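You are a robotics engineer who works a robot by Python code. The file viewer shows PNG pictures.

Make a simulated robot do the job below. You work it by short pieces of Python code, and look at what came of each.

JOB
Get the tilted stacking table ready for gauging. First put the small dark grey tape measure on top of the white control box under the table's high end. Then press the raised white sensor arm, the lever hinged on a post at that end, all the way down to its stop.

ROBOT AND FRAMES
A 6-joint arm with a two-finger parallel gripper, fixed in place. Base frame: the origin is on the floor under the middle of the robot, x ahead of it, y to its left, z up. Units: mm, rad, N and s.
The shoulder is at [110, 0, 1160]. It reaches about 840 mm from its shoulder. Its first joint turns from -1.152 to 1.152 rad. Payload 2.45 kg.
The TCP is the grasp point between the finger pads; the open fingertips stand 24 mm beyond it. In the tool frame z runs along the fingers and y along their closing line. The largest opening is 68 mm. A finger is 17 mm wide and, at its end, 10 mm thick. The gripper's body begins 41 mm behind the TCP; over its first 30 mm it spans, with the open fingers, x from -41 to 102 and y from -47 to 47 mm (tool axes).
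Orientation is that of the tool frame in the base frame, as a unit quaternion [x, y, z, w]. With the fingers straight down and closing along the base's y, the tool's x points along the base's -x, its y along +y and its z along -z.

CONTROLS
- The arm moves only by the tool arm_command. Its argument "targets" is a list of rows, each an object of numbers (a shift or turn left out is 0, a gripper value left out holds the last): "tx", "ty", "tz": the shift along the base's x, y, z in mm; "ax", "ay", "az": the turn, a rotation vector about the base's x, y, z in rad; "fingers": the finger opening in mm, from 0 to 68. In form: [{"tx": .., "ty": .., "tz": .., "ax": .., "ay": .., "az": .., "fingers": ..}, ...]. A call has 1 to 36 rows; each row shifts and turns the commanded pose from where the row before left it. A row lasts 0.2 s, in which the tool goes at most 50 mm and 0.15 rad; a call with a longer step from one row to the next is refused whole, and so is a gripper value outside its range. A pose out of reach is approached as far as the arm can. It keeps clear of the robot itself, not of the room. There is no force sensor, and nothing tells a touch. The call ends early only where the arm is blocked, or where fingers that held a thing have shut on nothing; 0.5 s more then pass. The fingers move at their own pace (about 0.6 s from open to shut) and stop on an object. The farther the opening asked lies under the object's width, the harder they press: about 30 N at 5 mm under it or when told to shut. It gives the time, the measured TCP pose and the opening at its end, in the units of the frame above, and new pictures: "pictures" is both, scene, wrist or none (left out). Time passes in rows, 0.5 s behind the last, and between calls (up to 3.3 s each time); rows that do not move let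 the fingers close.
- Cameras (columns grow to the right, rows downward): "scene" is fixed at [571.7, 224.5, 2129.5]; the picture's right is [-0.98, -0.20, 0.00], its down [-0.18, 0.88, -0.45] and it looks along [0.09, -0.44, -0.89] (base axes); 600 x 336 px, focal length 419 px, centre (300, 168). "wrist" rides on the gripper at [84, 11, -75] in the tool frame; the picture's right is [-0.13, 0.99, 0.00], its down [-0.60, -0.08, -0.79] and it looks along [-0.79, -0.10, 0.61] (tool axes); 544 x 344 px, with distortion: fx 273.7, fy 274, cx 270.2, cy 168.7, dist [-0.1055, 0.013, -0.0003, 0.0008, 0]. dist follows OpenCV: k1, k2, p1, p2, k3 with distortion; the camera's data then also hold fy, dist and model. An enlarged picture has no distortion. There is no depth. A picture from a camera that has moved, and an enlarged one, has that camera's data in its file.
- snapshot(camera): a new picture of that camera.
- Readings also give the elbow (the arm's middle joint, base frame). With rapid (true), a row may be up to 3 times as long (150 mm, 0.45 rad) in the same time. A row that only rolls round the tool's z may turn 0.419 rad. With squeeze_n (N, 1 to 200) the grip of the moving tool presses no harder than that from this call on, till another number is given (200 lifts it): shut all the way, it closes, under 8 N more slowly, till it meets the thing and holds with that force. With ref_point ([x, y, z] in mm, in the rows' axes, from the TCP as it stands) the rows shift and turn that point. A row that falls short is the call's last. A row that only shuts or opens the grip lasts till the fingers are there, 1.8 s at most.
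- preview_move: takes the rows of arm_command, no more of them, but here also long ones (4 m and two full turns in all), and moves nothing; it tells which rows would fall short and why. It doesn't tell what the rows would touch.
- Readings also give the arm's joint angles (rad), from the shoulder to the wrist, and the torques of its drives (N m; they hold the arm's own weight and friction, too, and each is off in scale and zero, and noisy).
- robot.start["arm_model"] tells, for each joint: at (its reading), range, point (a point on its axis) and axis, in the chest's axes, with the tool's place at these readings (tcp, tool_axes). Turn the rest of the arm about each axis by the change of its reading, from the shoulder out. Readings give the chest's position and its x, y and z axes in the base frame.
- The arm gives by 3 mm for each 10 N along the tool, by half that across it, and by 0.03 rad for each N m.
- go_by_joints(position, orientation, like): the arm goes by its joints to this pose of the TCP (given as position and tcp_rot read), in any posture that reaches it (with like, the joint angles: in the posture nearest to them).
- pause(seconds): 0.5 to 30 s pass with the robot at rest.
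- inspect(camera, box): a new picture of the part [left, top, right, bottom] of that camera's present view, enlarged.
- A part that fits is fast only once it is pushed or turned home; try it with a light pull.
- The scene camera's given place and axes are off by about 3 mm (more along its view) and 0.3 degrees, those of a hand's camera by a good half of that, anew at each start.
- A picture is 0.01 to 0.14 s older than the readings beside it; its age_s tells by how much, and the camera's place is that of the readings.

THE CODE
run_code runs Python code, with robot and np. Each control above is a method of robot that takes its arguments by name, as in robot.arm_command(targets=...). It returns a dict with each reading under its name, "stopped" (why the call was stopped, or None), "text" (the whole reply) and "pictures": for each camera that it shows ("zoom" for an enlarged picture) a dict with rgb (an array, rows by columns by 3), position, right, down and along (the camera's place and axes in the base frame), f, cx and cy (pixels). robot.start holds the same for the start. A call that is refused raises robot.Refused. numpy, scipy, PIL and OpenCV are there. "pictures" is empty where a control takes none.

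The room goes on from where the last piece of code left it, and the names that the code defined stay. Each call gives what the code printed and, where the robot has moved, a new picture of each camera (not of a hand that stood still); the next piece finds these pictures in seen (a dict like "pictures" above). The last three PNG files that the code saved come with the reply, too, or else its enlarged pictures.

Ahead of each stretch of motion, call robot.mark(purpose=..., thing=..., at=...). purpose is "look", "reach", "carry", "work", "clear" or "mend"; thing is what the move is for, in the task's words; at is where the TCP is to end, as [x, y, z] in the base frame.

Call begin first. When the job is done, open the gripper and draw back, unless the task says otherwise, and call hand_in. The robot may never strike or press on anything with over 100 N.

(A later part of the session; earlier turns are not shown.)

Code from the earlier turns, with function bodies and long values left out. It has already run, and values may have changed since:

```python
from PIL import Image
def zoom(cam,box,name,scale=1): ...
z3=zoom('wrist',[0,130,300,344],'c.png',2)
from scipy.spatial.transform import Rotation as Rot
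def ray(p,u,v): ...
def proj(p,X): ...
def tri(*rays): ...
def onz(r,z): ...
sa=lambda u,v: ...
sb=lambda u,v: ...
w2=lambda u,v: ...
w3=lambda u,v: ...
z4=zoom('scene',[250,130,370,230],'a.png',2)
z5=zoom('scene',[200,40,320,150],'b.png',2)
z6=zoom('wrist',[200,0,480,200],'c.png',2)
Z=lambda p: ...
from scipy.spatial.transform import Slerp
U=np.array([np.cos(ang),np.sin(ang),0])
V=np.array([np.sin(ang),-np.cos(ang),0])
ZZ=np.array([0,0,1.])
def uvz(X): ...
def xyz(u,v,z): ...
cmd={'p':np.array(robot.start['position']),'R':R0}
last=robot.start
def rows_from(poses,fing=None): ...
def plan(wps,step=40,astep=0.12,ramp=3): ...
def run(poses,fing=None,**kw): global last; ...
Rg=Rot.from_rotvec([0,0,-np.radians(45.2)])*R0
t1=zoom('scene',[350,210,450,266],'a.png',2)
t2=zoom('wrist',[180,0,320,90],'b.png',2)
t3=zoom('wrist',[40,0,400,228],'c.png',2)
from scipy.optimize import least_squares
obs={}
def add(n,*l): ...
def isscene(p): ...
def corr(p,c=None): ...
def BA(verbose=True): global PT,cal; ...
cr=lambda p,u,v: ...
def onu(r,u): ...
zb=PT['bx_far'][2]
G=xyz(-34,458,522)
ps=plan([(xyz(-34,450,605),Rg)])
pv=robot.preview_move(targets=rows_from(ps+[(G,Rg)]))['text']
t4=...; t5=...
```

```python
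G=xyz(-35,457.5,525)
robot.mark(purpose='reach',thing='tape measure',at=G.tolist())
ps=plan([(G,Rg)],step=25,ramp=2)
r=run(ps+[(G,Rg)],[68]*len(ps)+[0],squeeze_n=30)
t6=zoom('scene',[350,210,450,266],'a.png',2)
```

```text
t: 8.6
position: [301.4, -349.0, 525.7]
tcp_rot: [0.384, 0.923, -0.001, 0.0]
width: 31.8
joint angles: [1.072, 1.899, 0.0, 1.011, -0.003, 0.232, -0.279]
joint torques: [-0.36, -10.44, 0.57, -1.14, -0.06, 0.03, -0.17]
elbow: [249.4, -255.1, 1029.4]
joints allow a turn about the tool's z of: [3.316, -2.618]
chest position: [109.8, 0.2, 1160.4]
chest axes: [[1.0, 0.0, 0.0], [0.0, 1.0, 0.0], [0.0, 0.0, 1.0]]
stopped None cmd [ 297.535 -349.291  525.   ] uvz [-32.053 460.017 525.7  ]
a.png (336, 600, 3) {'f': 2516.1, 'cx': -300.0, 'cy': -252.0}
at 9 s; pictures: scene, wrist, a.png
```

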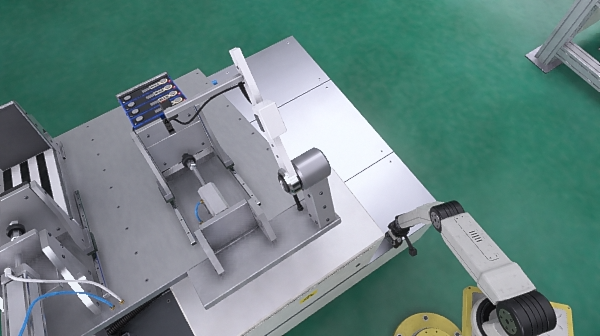

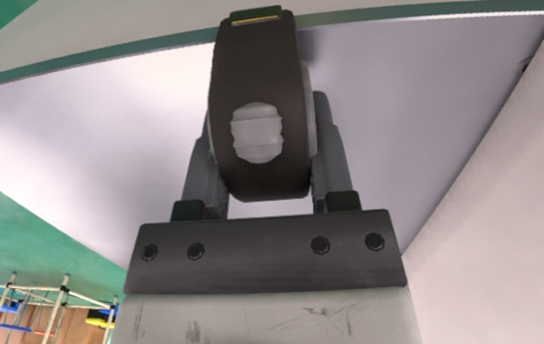

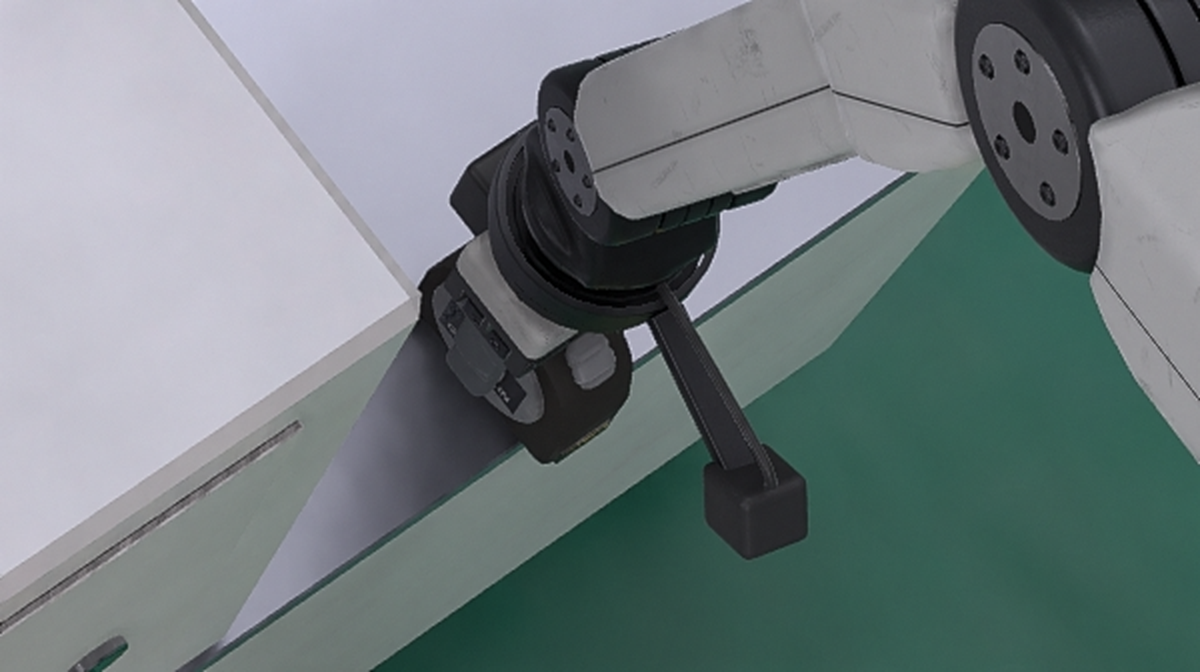

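```python
Pl=xyz(164,503,879)
ps=plan([(xyz(-33,459,640),Rg),(xyz(0,470,860),Rg),(xyz(80,488,938),Rg),(xyz(145,500,927),Rg),(xyz(164,503,902),Rg)],step=36)
print(np.array([uvz(p) for p,_ in ps]).round())
pv=robot.preview_move(targets=rows_from(ps+[(Pl,Rg)]))['text']; print(pv)
if 'every row' in pv:
    robot.mark(purpose='carry',thing='tape measure',at=Pl.tolist())
    r=run(ps)
    t7=zoom('scene',[320,170,440,250],'a.png',2)
    t8=zoom('wrist',[0,0,544,344],'b.png',2)
```

```text
[[-35. 458. 536.]
 [-35. 458. 559.]
 [-34. 458. 594.]
 [-33. 459. 628.]
 [-32. 460. 663.]
 [-30. 461. 698.]
 [-26. 462. 734.]
 [-21. 464. 770.]
 [-15. 466. 804.]
 [ -7. 468. 836.]
 [  2. 470. 865.]
 [ 20. 475. 896.]
 [ 47. 481. 924.]
 [ 76. 487. 938.]
 [109. 494. 936.]
 [143. 500. 928.]
 [158. 502. 913.]
 [164. 503. 902.]]
every row is in reach
t: 12.7
position: [471.6, -240.4, 903.1]
tcp_rot: [0.384, 0.923, 0.0, 0.0]
width: 31.8
joint angles: [0.586, 0.777, 0.0, 1.859, 0.0, 0.506, 0.201]
joint torques: [-1.0, -11.85, 0.66, -2.87, 0.01, -0.08, -0.15]
elbow: [310.6, -132.5, 1365.4]
joints allow a turn about the tool's z of: [2.793, -3.142]
chest position: [109.8, 0.2, 1160.4]
chest axes: [[1.0, 0.0, 0.0], [0.0, 1.0, 0.0], [0.0, 0.0, 1.0]]
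stopped None cmd [ 470.801 -241.354  902.   ] uvz [165.239 502.886 903.1  ]
a.png (336, 600, 3) {'f': 1761.3, 'cx': -36.0, 'cy': -8.4}
b.png (346, 544, 3) {'f': 230.5, 'cx': 271.0, 'cy': 168.8}
at 13 s; pictures: scene, wrist, a.png, b.png
```

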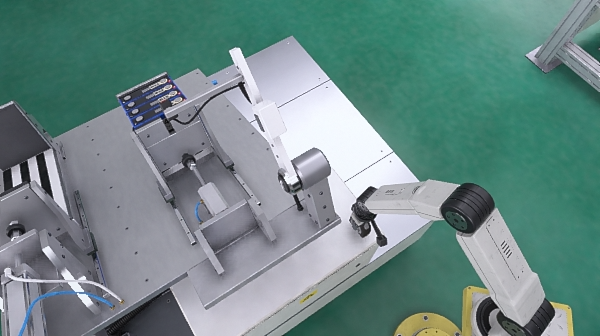

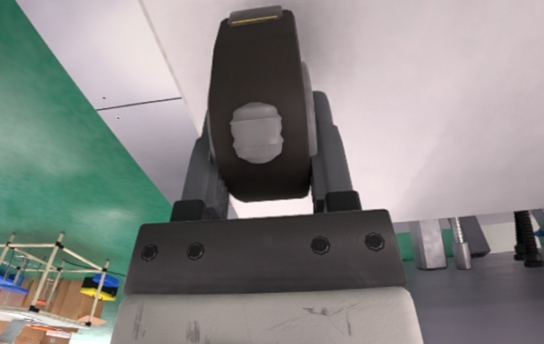

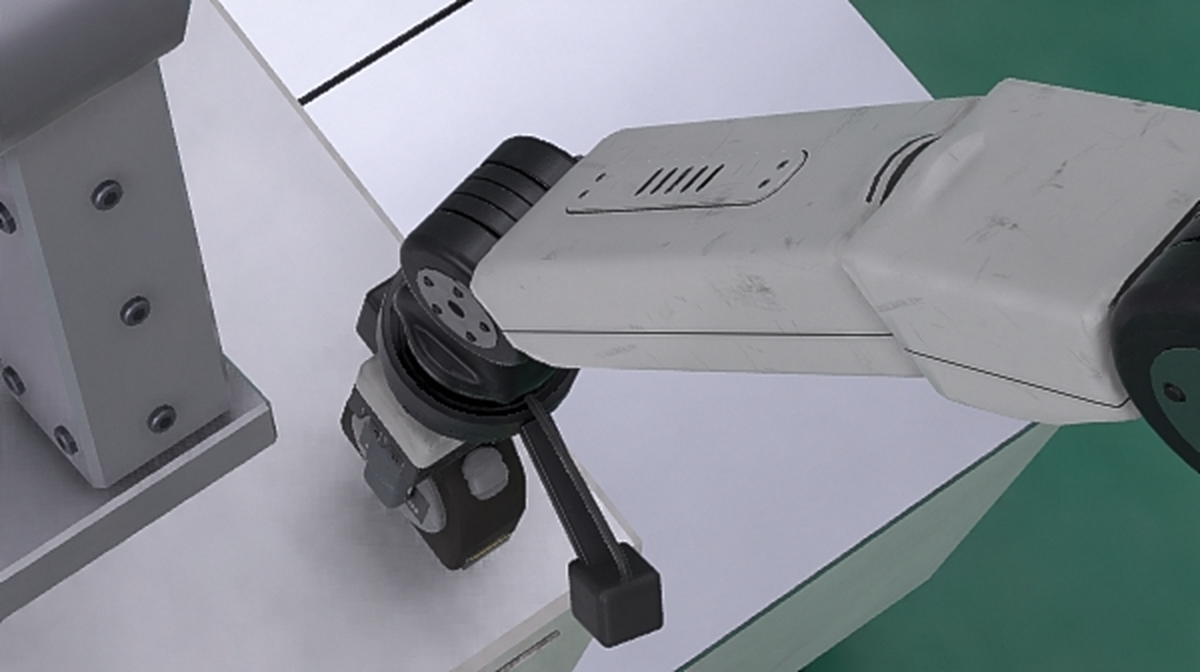

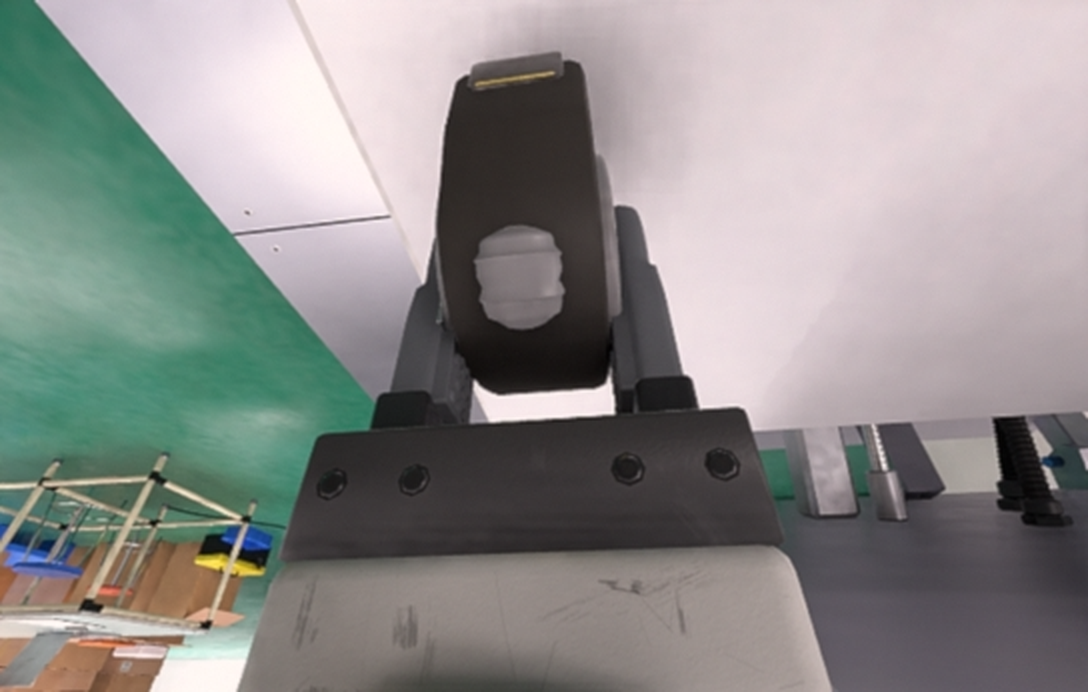

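```python
def onv(r,v):
    o,d=r; return o+d*(v-o@V)/(d@V)
add('pl_s2',(t8,276,249)); add('pl_s3',(t8,247,212))
print(uvz(onz(cr(t8,276,249),478)),uvz(onz(cr(t8,247,212),478)))
obs['pl_s2'].pop();obs['pl_s3'].pop()
add('pl_s7',(t8,276,249),(z4,1079,143)); add('pl_s8',(t8,247,212),(z4,1139,212))
BA(False)
for k in ('pl_s7','pl_s8','pl_s5','bx_far'): print(k,uvz(PT[k]))
for uv in((800,428),(1040,415)): print(uvz(onv(cr(t8,*uv),731)))
for uv in((289,0),(390,215)): print(uvz(onu(cr(t8,*uv),104.5)))
print(uvz(onz(cr(t1,178,0),832)),uvz(onz(cr(t1,192,0),830)),uvz(onz(cr(t8,297,0),832)))
t9=zoom('wrist',[180,0,360,114],'a.png',2)
print(last['joint torques'])
```

```text
[-253.546  808.489  478.   ] [-253.901  744.158  478.   ]
cost 13.612676647129835 cal/sig [-0.405  0.213 -0.474  1.012  1.345  0.775  0.886 -0.267 -0.468 -0.631
 -0.163  1.391]
pl_s7 [-252.996  808.164  478.175]
pl_s8 [-253.663  744.877  478.153]
pl_s5 [-254.701  464.557  478.161]
bx_far [105.819 732.01  832.139]
[316.631 731.    832.714]
[467.292 731.    833.562]
[104.5   452.039 829.492]
[104.5   522.025 830.749]
[106.253 542.395 832.   ] [102.318 540.731 830.   ] [107.818 451.736 832.   ]
a.png (346, 544, 3) {'f': 768.1, 'cx': 273.1, 'cy': 499.3}
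[-1.0, -11.85, 0.66, -2.87, 0.01, -0.08, -0.15]
at 13 s; pictures: a.png
```

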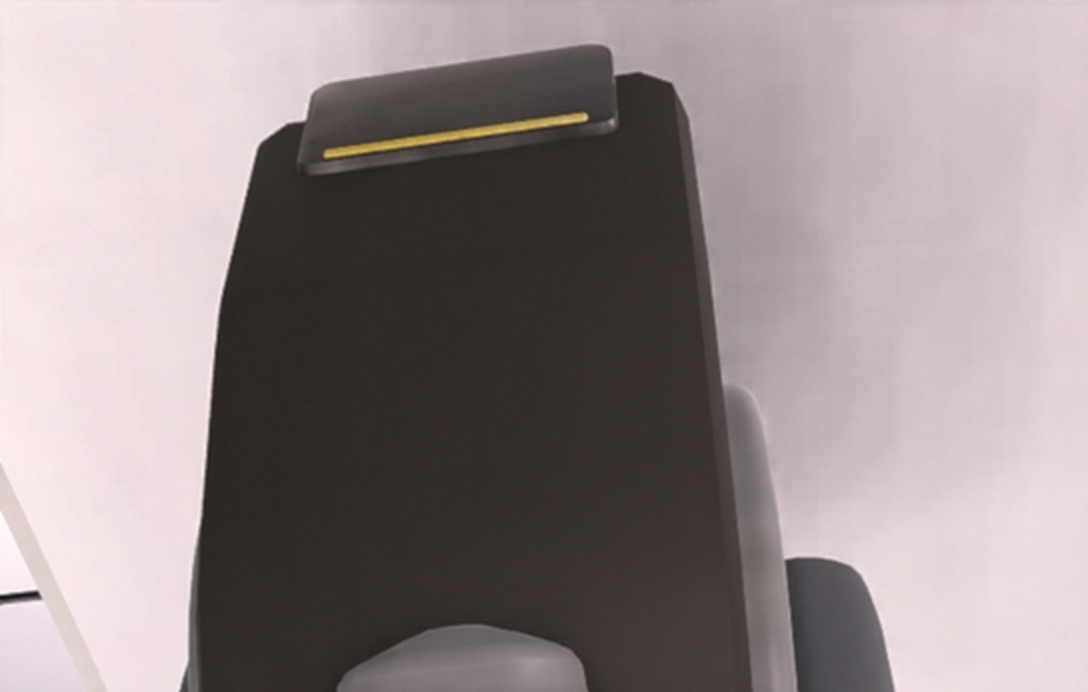

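```python
Pl=xyz(164,503,877)
robot.mark(purpose='carry',thing='tape measure',at=Pl.tolist())
r=run([(xyz(164,503,z),Rg) for z in (894,885,880,877)])
t7=zoom('scene',[320,170,440,250],'a.png',2)
t9=zoom('wrist',[180,0,360,114],'b.png',2)
```

```text
t: 13.7
position: [470.9, -242.3, 878.8]
tcp_rot: [0.384, 0.923, 0.0, 0.0]
width: 31.8
joint angles: [0.59, 0.841, 0.0, 1.836, 0.0, 0.464, 0.199]
joint torques: [-0.38, -11.54, 0.47, -3.04, -0.1, 0.08, -0.13]
elbow: [320.8, -141.6, 1350.4]
joints allow a turn about the tool's z of: [2.793, -3.142]
chest position: [109.8, 0.2, 1160.4]
chest axes: [[1.0, 0.0, 0.0], [0.0, 1.0, 0.0], [0.0, 0.0, 1.0]]
stopped None cmd [ 470.801 -241.354  877.   ] uvz [163.404 503.741 878.8  ]
a.png (336, 600, 3) {'f': 1761.3, 'cx': -36.0, 'cy': -8.4}
b.png (346, 544, 3) {'f': 768.1, 'cx': 273.1, 'cy': 499.3}
at 14 s; pictures: scene, wrist, a.png, b.png
```

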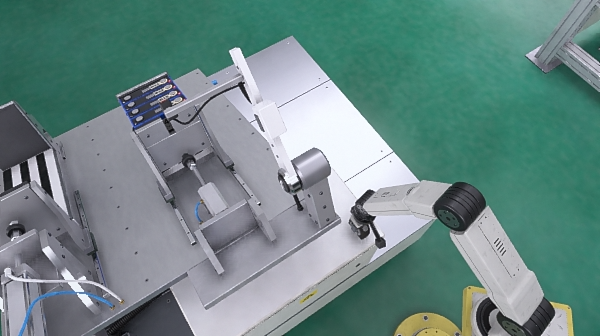

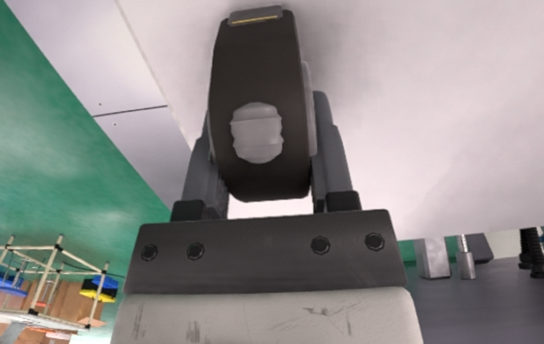

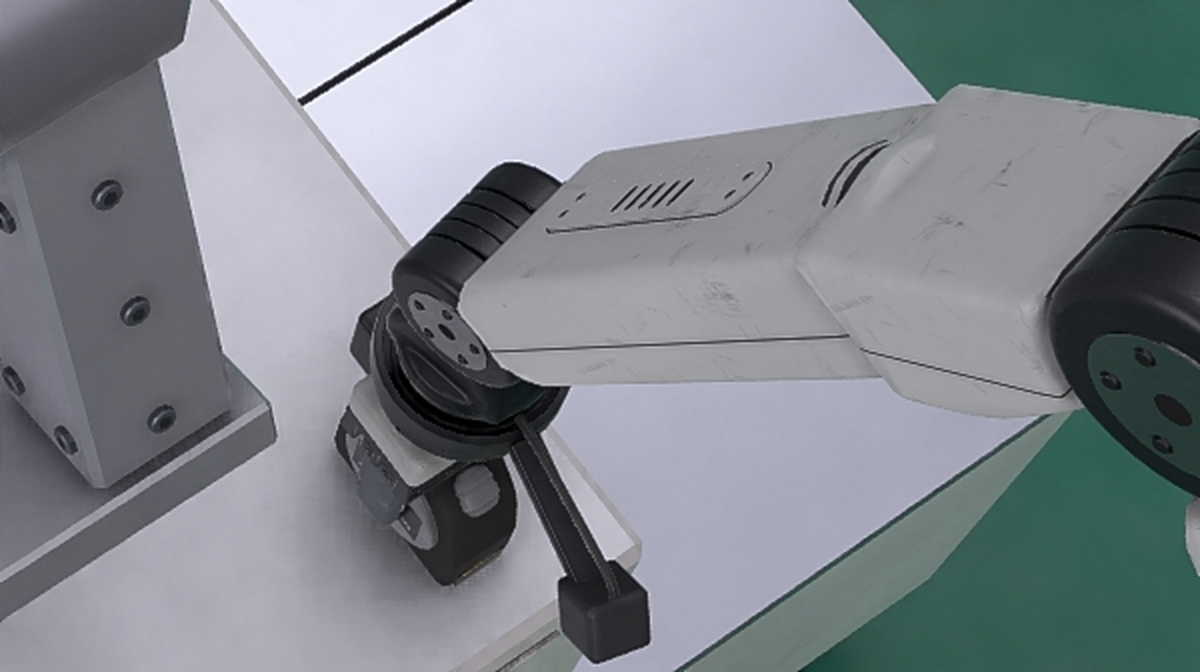

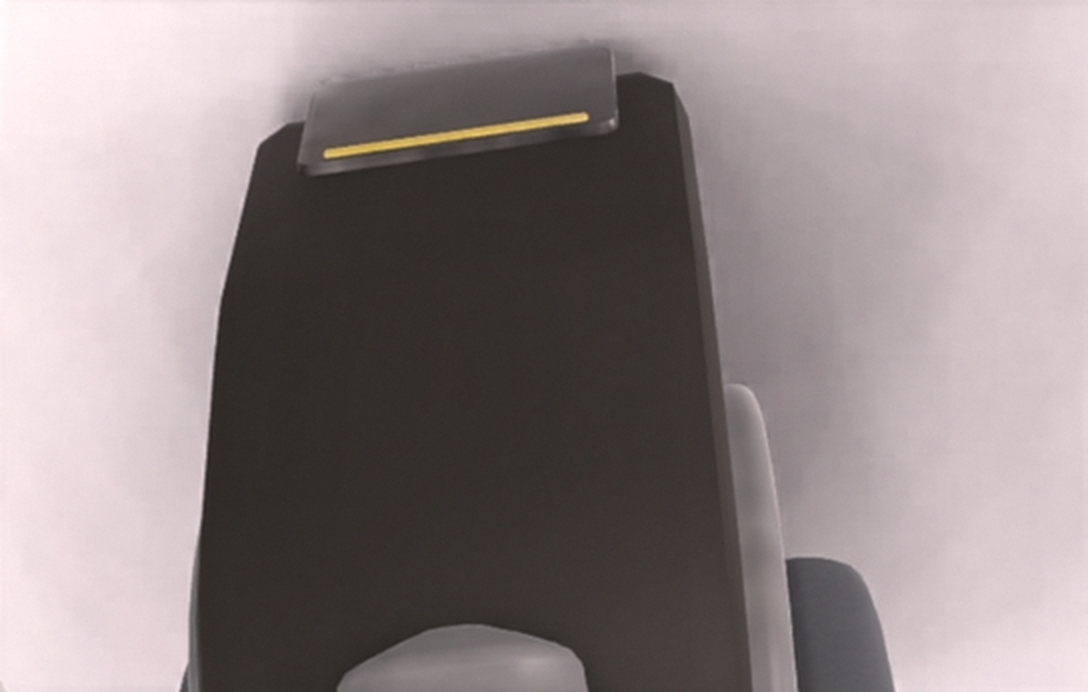

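```python
for uu in (355,365,375): print('cap',uvz(onu(cr(z4,417,365),uu)))
# post side face
for uv in ((668,660),(655,650),(592,578),(600,573),(642,619),(592,442)): print('post side',uv,uvz(onu(cr(z4,*uv),317)))
# bar top edges in scene vs wrist
def line_plane(p,a,b):
    o,d1=cr(p,*a);_,d2=cr(p,*b); n=np.cross(d1,d2); return o,n/np.linalg.norm(n)
def hit(r,pl):
    o,d=r; return o+d*((pl[0]-o)@pl[1])/(d@pl[1])
plA=line_plane(z3,(372,440),(470,215)); plB=line_plane(z3,(411,445),(470,295))
for uv in((394,38),(500,295)): print('edge -u',uvz(hit(cr(z4,*uv),plA)))
for uv in((352,62),(466,312)): print('edge +u',uvz(hit(cr(z4,*uv),plB)))
for uv,uu in(((476,51),338),((437,70),355),((412,67),355),((618,370),338),((583,390),355)): print('tip',uvz(onu(cr(z5,*uv),uu)))
for uv,uu in(((394,38),338),((500,295),338),((352,62),355),((466,312),355),((322,82),355),((395,258),355)): print('root',uvz(onu(cr(z4,*uv),uu)))
print('box low',uvz(onu(cr(z5,551,413),365)))
l1=zoom('scene',[255,140,355,196],'a.png',2)
l2=zoom('scene',[215,90,315,146],'b.png',2)
l3=zoom('scene',[140,60,260,140],'c.png',2)
```

```text
cap [ 355.     635.732 1163.607]
cap [ 365.     617.046 1209.628]
cap [ 375.     598.361 1255.65 ]
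post side (668, 660) [ 317.     515.434 1055.06 ]
post side (655, 650) [ 317.     523.953 1046.474]
post side (592, 578) [ 317.     568.697 1028.551]
post side (600, 573) [ 317.     563.529 1046.039]
post side (642, 619) [ 317.     534.094 1059.654]
post side (592, 442) [ 317.     573.878 1161.913]
edge -u [ 334.523  671.614 1332.689]
edge -u [ 333.069  610.974 1241.388]
edge +u [ 350.801  671.728 1332.077]
edge +u [ 346.332  612.486 1240.132]
tip [ 338.     802.949 1490.518]
tip [ 355.     796.672 1497.589]
tip [ 355.     818.966 1478.594]
tip [ 338.     725.815 1403.825]
tip [ 355.     719.42  1412.581]
root [ 338.     665.153 1344.723]
root [ 338.     603.157 1260.284]
root [ 355.     663.332 1347.722]
root [ 355.     597.852 1275.413]
root [ 355.     687.641 1300.339]
root [ 355.     645.755 1236.546]
box low [ 365.     726.684 1398.252]
a.png (336, 600, 3) {'f': 2516.1, 'cx': 270.0, 'cy': 168.0}
b.png (336, 600, 3) {'f': 2516.1, 'cx': 510.0, 'cy': 468.0}
c.png (336, 600, 3) {'f': 1761.3, 'cx': 720.0, 'cy': 453.6}
at 14 s; pictures: a.png, b.png, c.png
```

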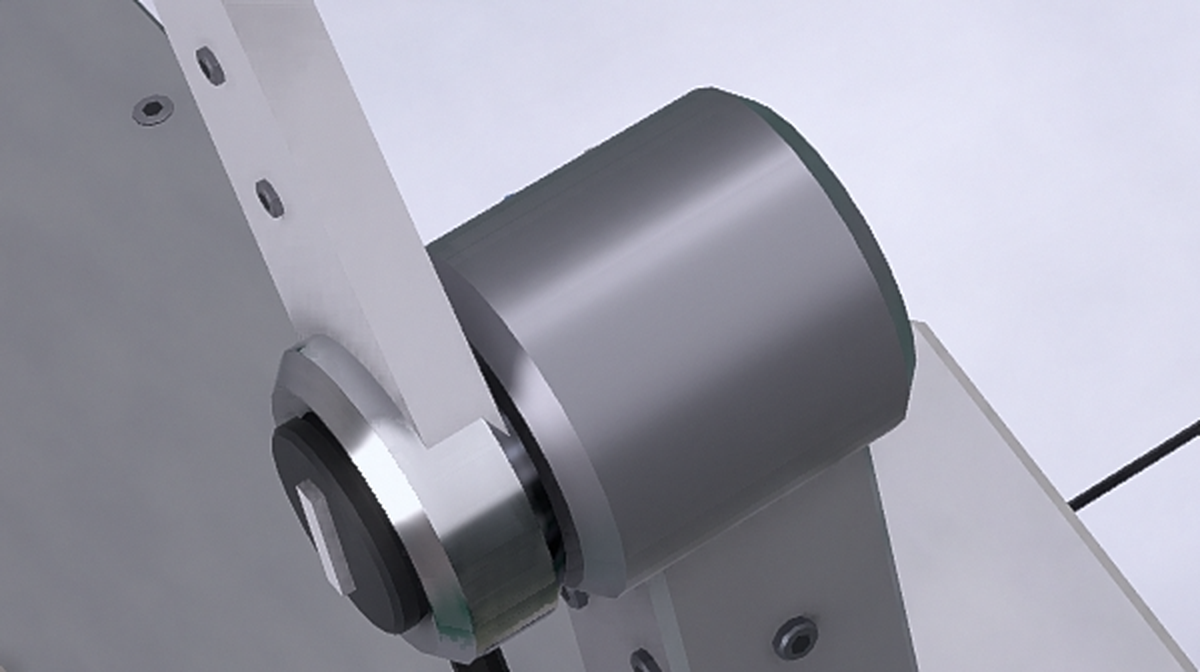

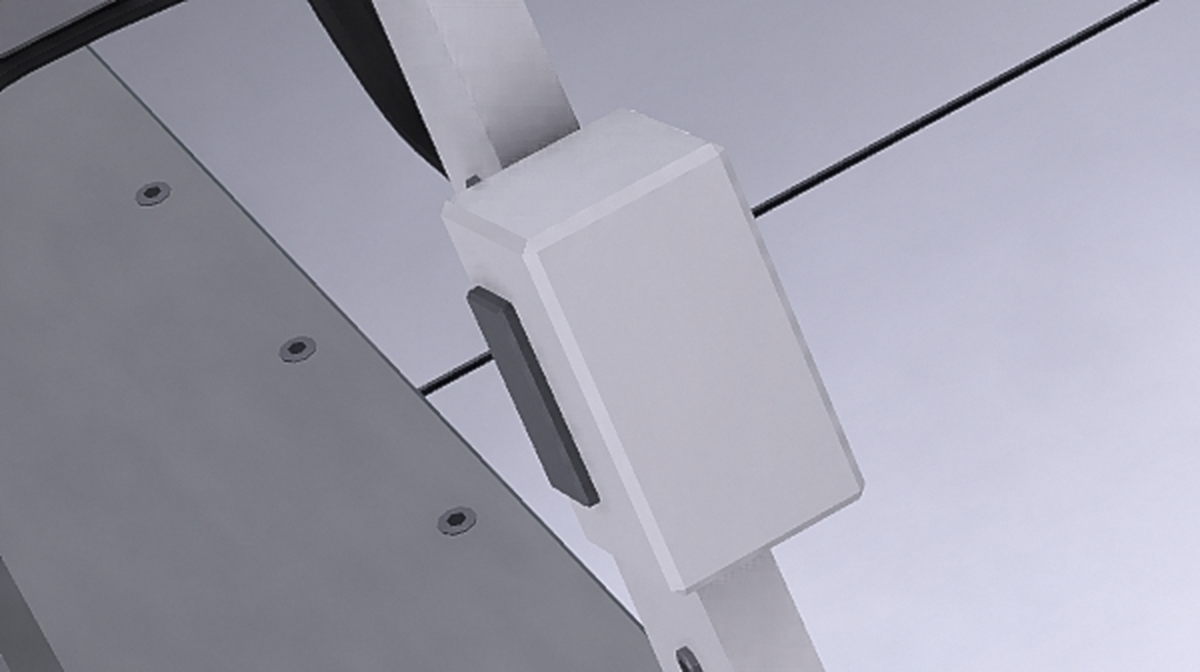

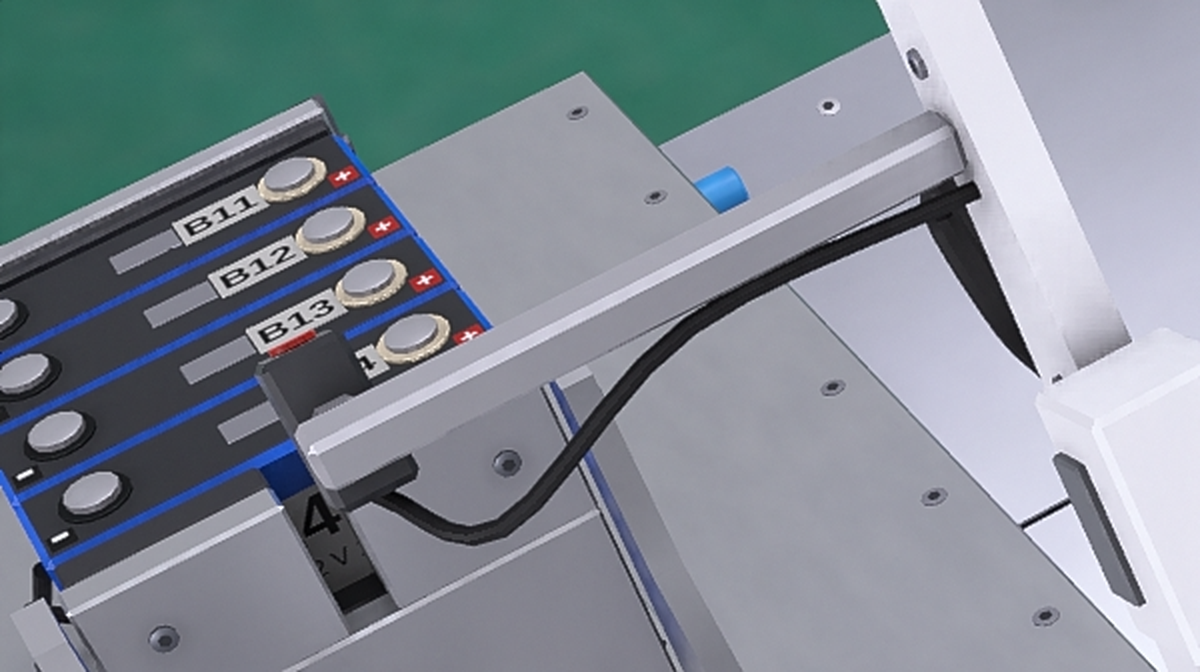

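```python
tang=[(l1,440,240),(l1,695,90),(l1,630,590),(l1,903,420),(z3,283,188),(z3,442,231),(z3,360,33),(z3,503,84)]
L=[]
for p,u,v in tang:
    o,d=cr(p,u,v); o=uvz(o)[1:]; d=uvz(d)[1:]; d/=np.linalg.norm(d); L.append((o,d)); print(np.degrees(np.arctan2(d[1],d[0])).round(2),end=' ')
f=lambda x:[abs((x[0]-o[0])*d[1]-(x[1]-o[1])*d[0])-x[2] for o,d in L]
s=least_squares(f,[612,1222,42]); print(s.x,np.round(s.fun,1))
H=s.x[:2]
a=np.radians(49.5); e=np.array([np.cos(a),np.sin(a)]); n=np.array([-e[1],e[0]])
for k in('lb1','lb2','lb3','lb4'): q=uvz(PT[k]); print(q[0],(q[1:]-H)@e,(q[1:]-H)@n)
for uu in(336,338):
  for p,uv in((z4,(394,38)),(z4,(500,295)),(z5,(618,370)),(z5,(476,51))): q=uvz(onu(cr(p,*uv),uu)); print(uu,(q[1:]-H)@e,(q[1:]-H)@n)
print('shoulder',uvz([110,0,1160]))
```

```text
-65.59 -65.57 -70.26 -70.21 -24.28 -24.28 -34.33 -34.45 [ 610.456 1225.62    39.569] [-0.1  0.3  0.5 -0.3 -0.1 -0.1 -0.6  0.3]
327.50679105106167 139.8882332164585 69.15239156755987
364.76196252649714 139.96378235031514 68.60644193234965
327.03223637085625 207.3028569115681 68.92584159289915
365.7234800642442 207.22948370745058 69.22321536455809
336 123.23991092761541 28.438110316986013
336 17.84916935579701 20.673465997614272
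336 208.32119614644498 20.62538242338845
336 325.3590370549182 18.253979508252083
338 126.08927860499122 35.75919171487382
338 21.618159986700107 28.062300454599807
338 210.4281579764388 28.01463645004287
338 326.4447451834436 25.663926021934298
shoulder [  78.053   77.51  1160.   ]
at 14 s; pictures: none, as the robot has not moved
```

```python
am=robot.start['arm_model']; CH=np.array(robot.start['chest position'])
def fk(q,full=False):
    Rr=Rot.identity(); t=np.zeros(3); pts=[];axs=[]
    for i in range(7):
        ax=np.array(am['axis'][i]); pt=np.array(am['point'][i])
        pts.append(Rr.apply(pt)+t+CH); axs.append(Rr.apply(ax))
        Ri=Rot.from_rotvec(ax*(q[i]-am['at'][i]))
        t=t+Rr.apply(pt-Ri.apply(pt)); Rr=Rr*Ri
    p=Rr.apply(am['tcp'])+t+CH; Rt=Rr*Rot.from_matrix(np.array(am['tool_axes']).T)
    return (p,Rt,np.array(pts),np.array(axs)) if full else (p,Rt)
def ik(p,R,q0):
    def f(q):
        a,b=fk(q); return np.r_[a-p,200*(b*R.inv()).as_rotvec(),q[2]]
    s=least_squares(f,q0); return s.x,np.linalg.norm(s.fun)
UC=346.2; AL=158.; NO=69.; TIP=np.array([0,9.,23.])
def Rtool(phi,az=18):
    phi,az=np.radians([phi,az]); h=np.cos(az)*V+np.sin(az)*U
    z=np.cos(phi)*h-np.sin(phi)*ZZ; x=-(np.cos(az)*U-np.sin(az)*V)
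    return Rot.from_matrix(np.array([x,np.cross(z,x),z]).T)
def lev(th,al,no,u=UC):
    a=np.radians(th); return xyz(u,H[0]+al*np.cos(a)-no*np.sin(a),H[1]+al*np.sin(a)+no*np.cos(a))
def press(th,off=0):
    R=Rtool(np.interp(th,[-25,0,10],[42,38,37]))
    return lev(th,AL,NO+off)-R.apply(TIP),R
g=[(x,y,z) for x in np.linspace(-45,45,7) for y in np.linspace(-47,47,7) for z in np.linspace(-210,-41,12)]
g+=[(x,y,z) for x in (60,80,104) for y in(-10,11,32) for z in(-55,-75,-100)]
g+=[(x,y,z) for x in (-14,14) for y in(-22,22) for z in(-41,-28)]
g=np.array(g,float)
def boxd(P,lo,hi): return np.linalg.norm(np.maximum(0,np.maximum(np.array(lo)-P,P-np.array(hi))),axis=1).min()
def clear(p,R,th):
    Q=uvz(R.apply(g)+p)
    def fr(a):
        a=np.radians(a); d=Q[:,1:]-H; return np.c_[Q[:,0],d@[np.cos(a),np.sin(a)],d@[-np.sin(a),np.cos(a)]]
    Lq=fr(th);T=fr(-21.3)
    hub=np.hypot(np.maximum(0,np.hypot(Lq[:,1],Lq[:,2])-40),np.maximum(0,np.maximum(250-Q[:,0],Q[:,0]-372))).min()
    return np.round([hub,boxd(Lq,(335,0,-15),(357,330,32)),boxd(Lq,(327,140,20),(366,208,69)),boxd(T,(260,-30,-200),(319,30,0)),boxd(T,(254,-35,-220),(670,700,-196))])
for th in (49.5,40,30,20,10,0,-10,-21,-26):
    p,R=press(th); q,err=ik(p,R,[.4,.8,0,.8,0,.8,-1.5]); print(th,uvz(p).round(),q.round(2),round(err,2),clear(p,R,th))
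p1,R1=press(49.5,35)
sl=Slerp([0,1],Rot.concatenate([Rg,R1]))
up=plan([(xyz(164,501,945),Rg),(xyz(160,485,1120),sl(.33)),(xyz(225,515,1330),sl(.75)),(xyz(315,575,1425),sl(.97)),(p1,R1)],step=40,astep=.135)
q=np.array(last['joint angles'])
for p,R in up:
    q,err=ik(p,R,q); print(uvz(p).round(),q.round(2),round(err,2),clear(p,R,49.5))
print(robot.preview_move(targets=rows_from(up+[press(t) for t in (49.5,40,30,20,10,0,-10,-21,-26)]))['text'])
```

```text
49.5 [ 342.  648. 1412.] [ 0.32  0.42  0.    1.01 -0.17  0.81 -1.36] 0.0 [133.  84.  46. 162. 350.]
40 [ 342.  675. 1401.] [ 0.34  0.51 -0.    0.9  -0.14  0.82 -1.39] 0.0 [123.  81.  43. 156. 346.]
30 [ 342.  700. 1385.] [ 0.36  0.6   0.    0.8  -0.12  0.82 -1.42] 0.0 [108.  77.  40. 148. 339.]
20 [ 342.  723. 1366.] [ 0.38  0.69  0.    0.72 -0.1   0.82 -1.44] 0.0 [ 93.  70.  37. 138. 329.]
10 [ 342.  742. 1342.] [ 0.39  0.76 -0.    0.67 -0.09  0.79 -1.46] 0.0 [ 79.  58.  35. 123. 314.]
0 [ 342.  756. 1316.] [ 0.4   0.83 -0.    0.62 -0.08  0.79 -1.47] 0.0 [ 68.  46.  33. 107. 296.]
-10 [ 342.  767. 1288.] [ 0.41  0.89  0.    0.59 -0.07  0.79 -1.48] 0.0 [ 54.  35.  31.  92. 275.]
-21 [ 343.  772. 1255.] [ 0.41  0.92  0.    0.61 -0.07  0.76 -1.48] 0.0 [ 36.  22.  30.  72. 248.]
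-26 [ 343.  772. 1240.] [ 0.41  0.92  0.    0.65 -0.07  0.74 -1.48] 0.0 [ 26.  16.  30.  62. 235.]
[164. 503. 891.] [0.59 0.81 0.   1.85 0.   0.48 0.2 ] 0.0 [107. 185. 304.  49.  43.]
[164. 502. 918.] [ 0.59  0.74 -0.    1.87  0.    0.53  0.2 ] 0.0 [ 86. 170. 283.  49.  43.]
[164. 500. 956.] [ 0.58  0.63 -0.    1.9  -0.03  0.59  0.19] 0.0 [ 63. 150. 257.  45.  41.]
[163. 497. 993.] [ 0.56  0.52  0.    1.96 -0.11  0.6   0.17] 0.0 [ 60. 135. 240.  39.  35.]
[ 162.  493. 1028.] [ 0.54  0.41  0.    2.   -0.19  0.62  0.13] 0.0 [ 76. 136. 229.  37.  35.]
[ 161.  489. 1063.] [ 0.53  0.3  -0.    2.04 -0.25  0.63  0.07] 0.0 [ 89. 147. 227.  42.  54.]
[ 160.  486. 1097.] [ 0.51  0.21 -0.    2.06 -0.3   0.65 -0.  ] 0.0 [ 95. 156. 231.  57.  84.]
[ 160.  485. 1131.] [ 0.5   0.12 -0.    2.07 -0.34  0.67 -0.09] 0.0 [ 94. 162. 234.  75. 115.]
[ 164.  487. 1165.] [ 0.49  0.05 -0.    2.06 -0.36  0.7  -0.19] 0.0 [ 87. 160. 228.  89. 146.]
[ 172.  490. 1200.] [ 0.47 -0.01 -0.    2.03 -0.37  0.72 -0.3 ] 0.0 [ 83. 152. 213.  97. 176.]
[ 182.  495. 1234.] [ 0.44 -0.05 -0.    1.98 -0.38  0.74 -0.41] 0.0 [ 88. 147. 192. 102. 203.]
[ 195.  501. 1267.] [ 0.42 -0.07 -0.    1.92 -0.38  0.75 -0.52] 0.0 [102. 149. 169. 117. 231.]
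[ 210.  507. 1299.] [ 0.39 -0.08 -0.    1.86 -0.37  0.76 -0.64] 0.0 [116. 155. 151. 132. 256.]
[ 225.  515. 1329.] [ 0.37 -0.08  0.    1.79 -0.35  0.76 -0.77] 0.0 [131. 163. 142. 144. 279.]
[ 245.  525. 1360.] [ 0.35 -0.05  0.    1.68 -0.33  0.77 -0.9 ] 0.0 [144. 168. 137. 159. 302.]
[ 272.  541. 1391.] [ 0.32  0.01 -0.    1.54 -0.31  0.79 -1.01] 0.0 [156. 166. 133. 173. 326.]
[ 300.  561. 1416.] [ 0.29  0.1   0.    1.4  -0.27  0.8  -1.14] 0.0 [165. 161. 124. 183. 348.]
[ 323.  585. 1429.] [ 0.29  0.2   0.    1.25 -0.23  0.81 -1.26] 0.0 [163. 146. 109. 185. 361.]
[ 336.  609. 1433.] [ 0.29  0.29 -0.    1.12 -0.2   0.84 -1.31] 0.0 [160. 128.  91. 185. 367.]
[ 342.  622. 1434.] [ 0.3   0.34  0.    1.04 -0.19  0.85 -1.34] 0.0 [159. 118.  81. 185. 368.]
every row is in reach
at 14 s; pictures: scene, wrist
```

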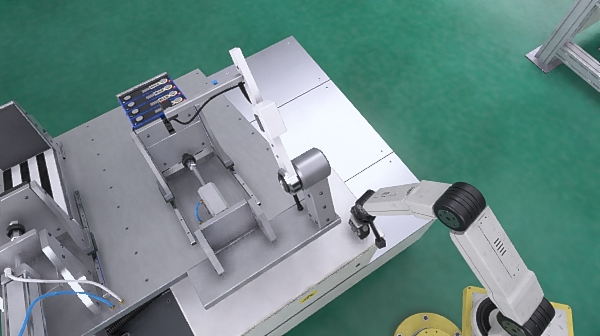

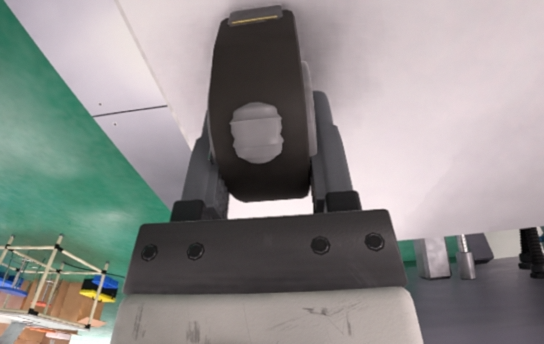

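```python
C=xyz(163,500,950)
robot.mark(purpose='clear',thing='tape measure',at=C.tolist())
ps=[(Pl,Rg)]+plan([(C,Rg)],step=28,ramp=2)
r=run(ps,58,pictures='wrist')
Image.fromarray(r['pictures']['wrist']['rgb']).save('a.png')
if r['stopped'] is None:
    up=plan([(xyz(152,472,1120),sl(.33)),(xyz(222,510,1330),sl(.75)),(xyz(315,575,1425),sl(.97)),(p1,R1)],step=40,astep=.135)
    robot.mark(purpose='reach',thing='white sensor arm',at=press(49.5)[0].tolist())
    r=run(up,[58]*3+[0]*(len(up)-3))
    m1=zoom('wrist',[0,0,544,344],'b.png',2)
    m2=zoom('scene',[215,80,415,260],'c.png',2)
```

```text
t: 15.4
position: [469.3, -240.4, 952.3]
tcp_rot: [0.384, 0.923, 0.0, 0.0]
width: 57.8
joint angles: [0.59, 0.644, 0.0, 1.899, 0.0, 0.599, 0.199]
joint torques: [-0.67, -9.27, 0.55, -3.21, -0.09, 0.03, -0.13]
elbow: [287.1, -119.2, 1395.4]
joints allow a turn about the tool's z of: [2.793, -3.142]
chest position: [109.8, 0.2, 1160.4]
chest axes: [[1.0, 0.0, 0.0], [0.0, 1.0, 0.0], [0.0, 0.0, 1.0]]
stopped None cmd [ 467.977 -239.93   950.   ] uvz [163.607 501.266 952.3  ]
t: 19.6
position: [683.1, -196.3, 1432.4]
tcp_rot: [-0.465, 0.765, -0.38, 0.233]
width: 0.1
joint angles: [0.288, 0.342, 0.0, 1.045, -0.201, 0.846, -1.321]
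joint torques: [-0.75, -9.24, 0.57, -5.27, -0.31, -0.62, -0.09]
elbow: [238.0, -36.8, 1450.7]
joints allow a turn about the tool's z of: [4.189, -1.571]
chest position: [109.8, 0.2, 1160.4]
chest axes: [[1.0, 0.0, 0.0], [0.0, 1.0, 0.0], [0.0, 0.0, 1.0]]
stopped None cmd [ 680.862 -199.993 1434.336] uvz [ 346.388  620.624 1432.4  ]
b.png (346, 544, 3) {'f': 230.5, 'cx': 271.0, 'cy': 168.8}
c.png (336, 600, 3) {'f': 782.8, 'cx': 272.0, 'cy': 164.3}
at 20 s; pictures: scene, wrist, a.png, b.png, c.png
```

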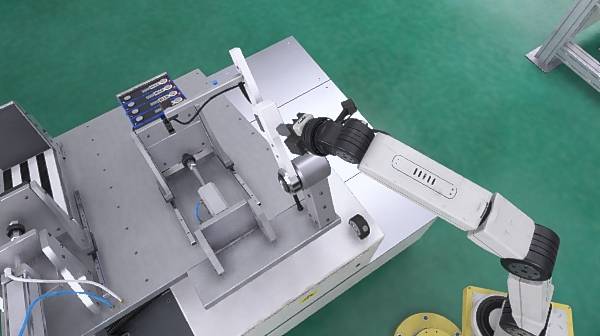

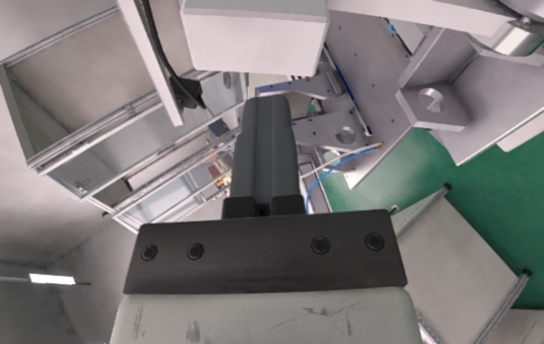

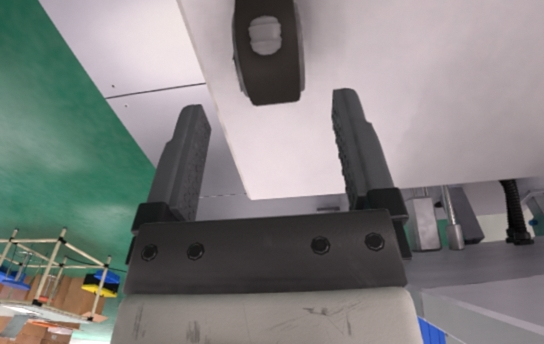

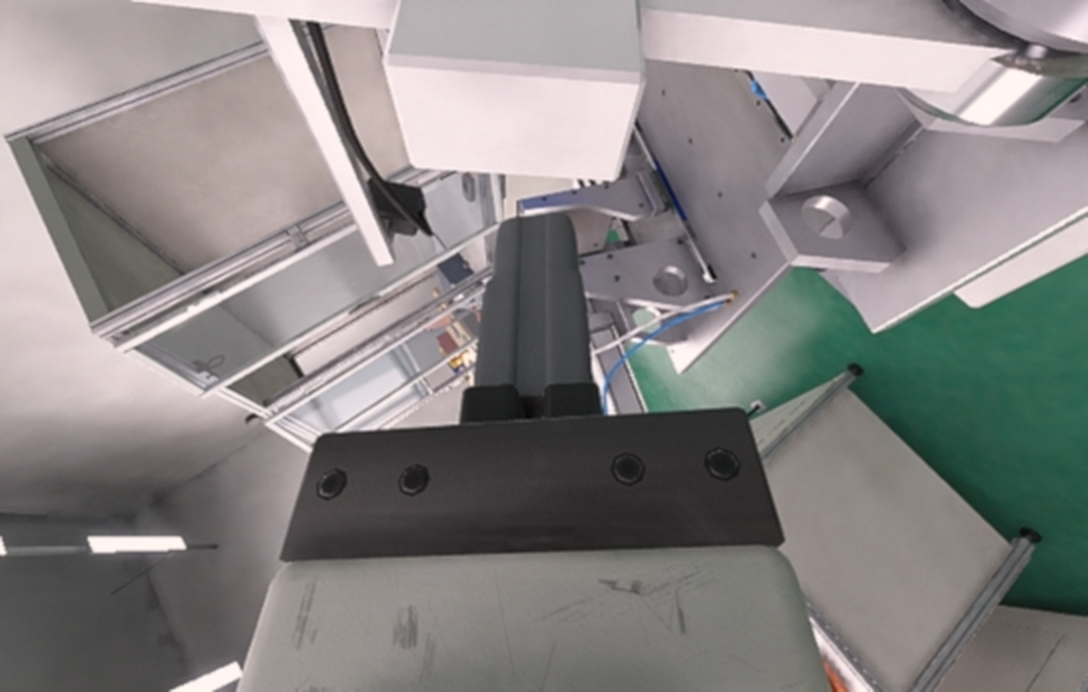

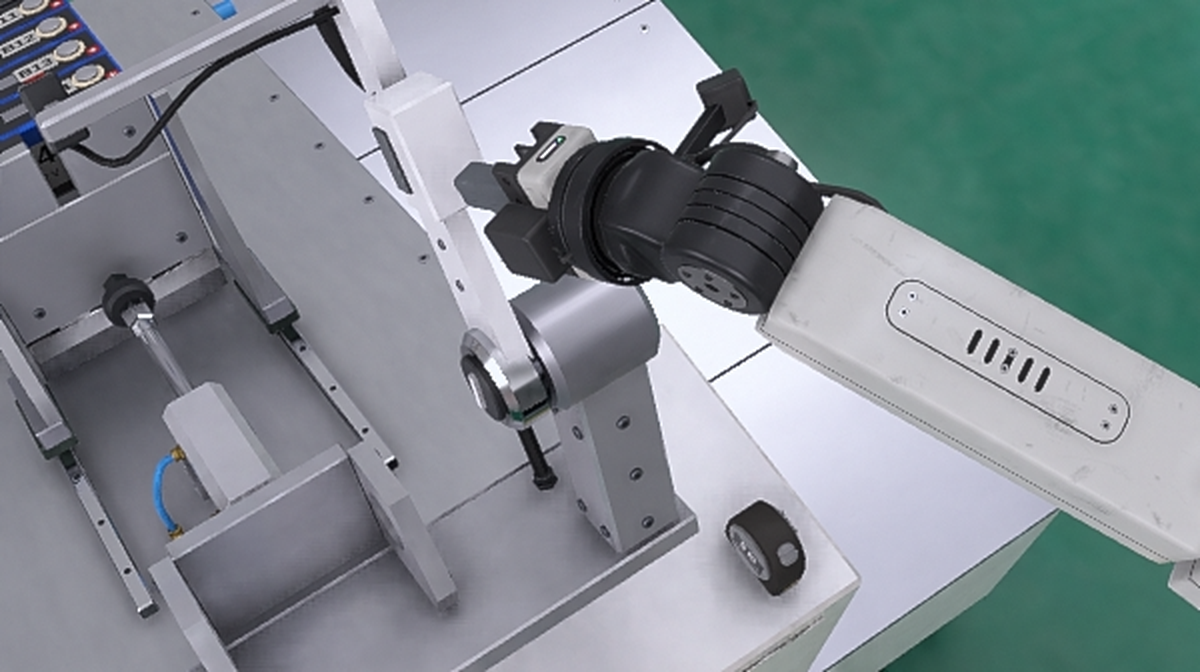

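```python
for k in('lb1','lb2','lb3','lb4'): print(k,(proj(corr(m1),PT[k])*2).round())
add('lb1',(m1,642,76));add('lb2',(m1,617,180));add('lb3',(m1,386,60));add('lb4',(m1,413,168)); add('tb_l',(m1,873,333))
add('xbar',(m1,378,265),(z5,14,440)); add('ltip',(m1,133,1),(z5,476,51)); obs.pop('ltip')
BA(False)
def lf(X,th=49.5):
    q=uvz(X); a=np.radians(th); d=q[1:]-H; return np.array([q[0],d@[np.cos(a),np.sin(a)],d@[-np.sin(a),np.cos(a)]])
for k in('lb1','lb2','lb3','lb4','xbar'): print(k,lf(PT[k]))
Rm=Rot.from_quat(last['tcp_rot']); pm=np.array(last['position'])
for t in ([8.5,0,24],[8.5,10,24],[0,10,24],[0,-10,24],[8.5,0,20]): print(t,(proj(corr(m1),pm+Rm.apply(t))*2).round())
print('tip now',lf(pm+Rm.apply(TIP)),'rot err',(Rm*cmd['R'].inv()).as_rotvec())
for uv,uu in(((645,11),336),((1000,50),336),((645,59),356),((950,92),356),((133,1),356),((388,28),356)): print('bar',lf(onu(cr(m1,*uv),uu)))
tn=xyz(0,np.sin(np.radians(21.3)),np.cos(np.radians(21.3))); tp=(PT['tb_r'],tn)
b=hit(cr(m2,226,281),tp); print('pusher foot',lf(b,-21.3))
te=xyz(0,np.cos(np.radians(21.3)),-np.sin(np.radians(21.3)))
print('pusher tops',lf(hit(cr(l3,595,512),(b+15*te,te)),-21.3),lf(hit(cr(l3,280,505),(b+30*te,te)),-21.3))
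m3=zoom('wrist',[170,0,370,128],'a.png',2)
```

```text
lb1 [[645.  86.]]
lb2 [[615. 184.]]
lb3 [[384.  60.]]
lb4 [[414. 171.]]
cost 21.34053971699677 cal/sig [-0.984 -0.057 -0.212  0.952  1.551  0.701  0.645 -0.176 -0.243 -0.526
 -0.235  1.581]
lb1 [327.157 140.672  66.982]
lb2 [364.663 139.988  67.436]
lb3 [327.362 207.202  68.646]
lb4 [365.723 207.558  68.266]
xbar [527.596 276.887   8.683]
[8.5, 0, 24] [[535. 218.]]
[8.5, 10, 24] [[573. 214.]]
[0, 10, 24] [[575. 239.]]
[0, -10, 24] [[504. 246.]]
[8.5, 0, 20] [[535. 228.]]
tip now [350.418 155.818 103.552] rot err [ 0.003 -0.    -0.002]
bar [336.    136.248  24.781]
bar [336.     21.344  27.797]
bar [356.    130.681  18.362]
bar [356.     17.954  21.449]
bar [356.    312.948  12.005]
bar [356.    223.351  14.127]
pusher foot [ 426.853  467.893 -198.098]
pusher tops [422.62  482.893 -57.313] [523.484 497.893  -2.337]
a.png (346, 544, 3) {'f': 686.4, 'cx': 273.0, 'cy': 447.7}
at 20 s; pictures: a.png
```

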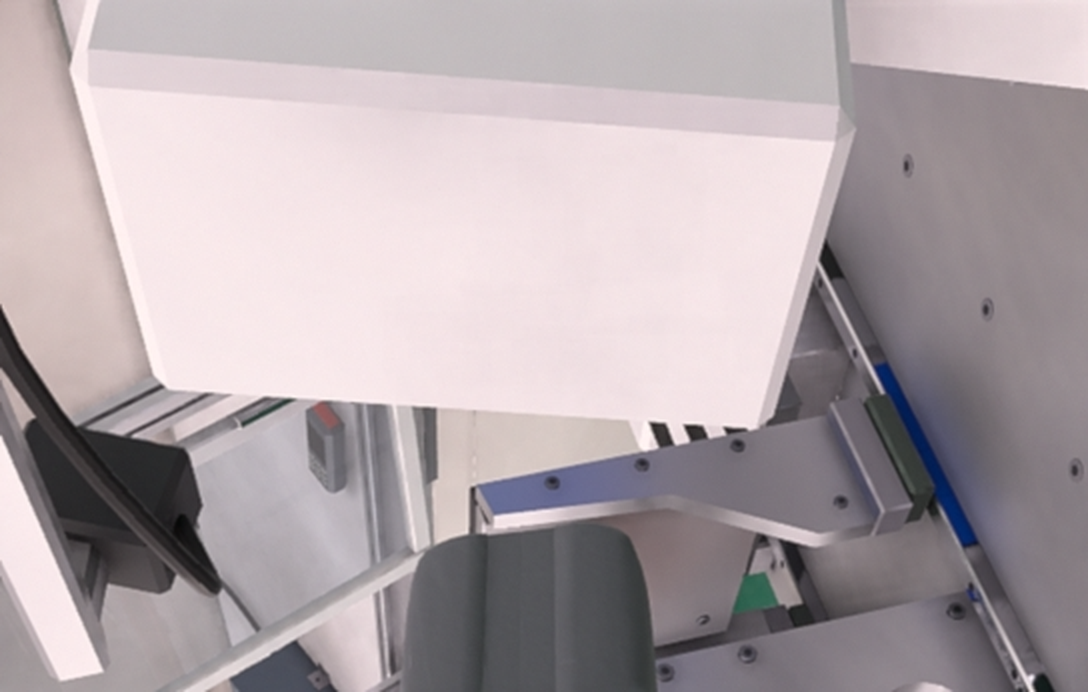

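```python
NO=68.5
def press(th,off=0):
    R=Rtool(np.interp(th,[-25,0,10],[42,38,37]))
    return lev(th,AL+1,NO+off,344)-R.apply(TIP),R
tau0=np.array(last['joint torques']); log=[]
def state(r,th):
    Rm=Rot.from_quat(r['tcp_rot']); tip=np.array(r['position'])+Rm.apply(TIP); l=lf(tip,th)
    nrm=lev(th,0,1)-lev(th,0,0)
    _,_,pts,axs=fk(r['joint angles'],True)
    J=np.array([np.cross(axs[i],tip-pts[i])@(-nrm) for i in range(7)])/1000
    dt=np.array(r['joint torques'])-tau0
    tha=th+np.degrees((l[2]-NO)/l[1])
    s=dict(th=th,tha=round(tha,1),u=round(l[0],1),al=round(l[1],1),dev=round(l[2]-NO,1),F=round(dt[3]/J[3],1),dt=dt[[1,3,5]].round(2),J=J[[1,3,5]].round(2),t=r['t'])
    log.append(s); print({k:(float(v) if np.ndim(v)==0 else v) for k,v in s.items()},r['stopped']); return s
def quiet(poses,**kw):
    global last
    r=robot.arm_command(targets=rows_from(poses),**kw); last=r
    if r['stopped'] is None: cmd['p'],cmd['R']=poses[-1]
    else: cmd['p'],cmd['R']=np.array(r['position']),Rot.from_quat(r['tcp_rot']); print(r['text'])
    return r
robot.mark(purpose='work',thing='white sensor arm',at=press(-21)[0].tolist())
r=quiet([press(49.5,24),press(49.5,11),press(49.5,2),press(47.5),press(44.5)]); th=44.5
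s=state(r,th)
```

```text
{'th': 44.5, 'tha': 44.3, 'u': 345.2, 'al': 159.6, 'dev': -0.5, 'F': 0.4, 'dt': array([-0.27,  0.12, -0.2 ]), 'J': array([0.61, 0.32, 0.03]), 't': 21.1} None
at 21 s; pictures: scene, wrist
```

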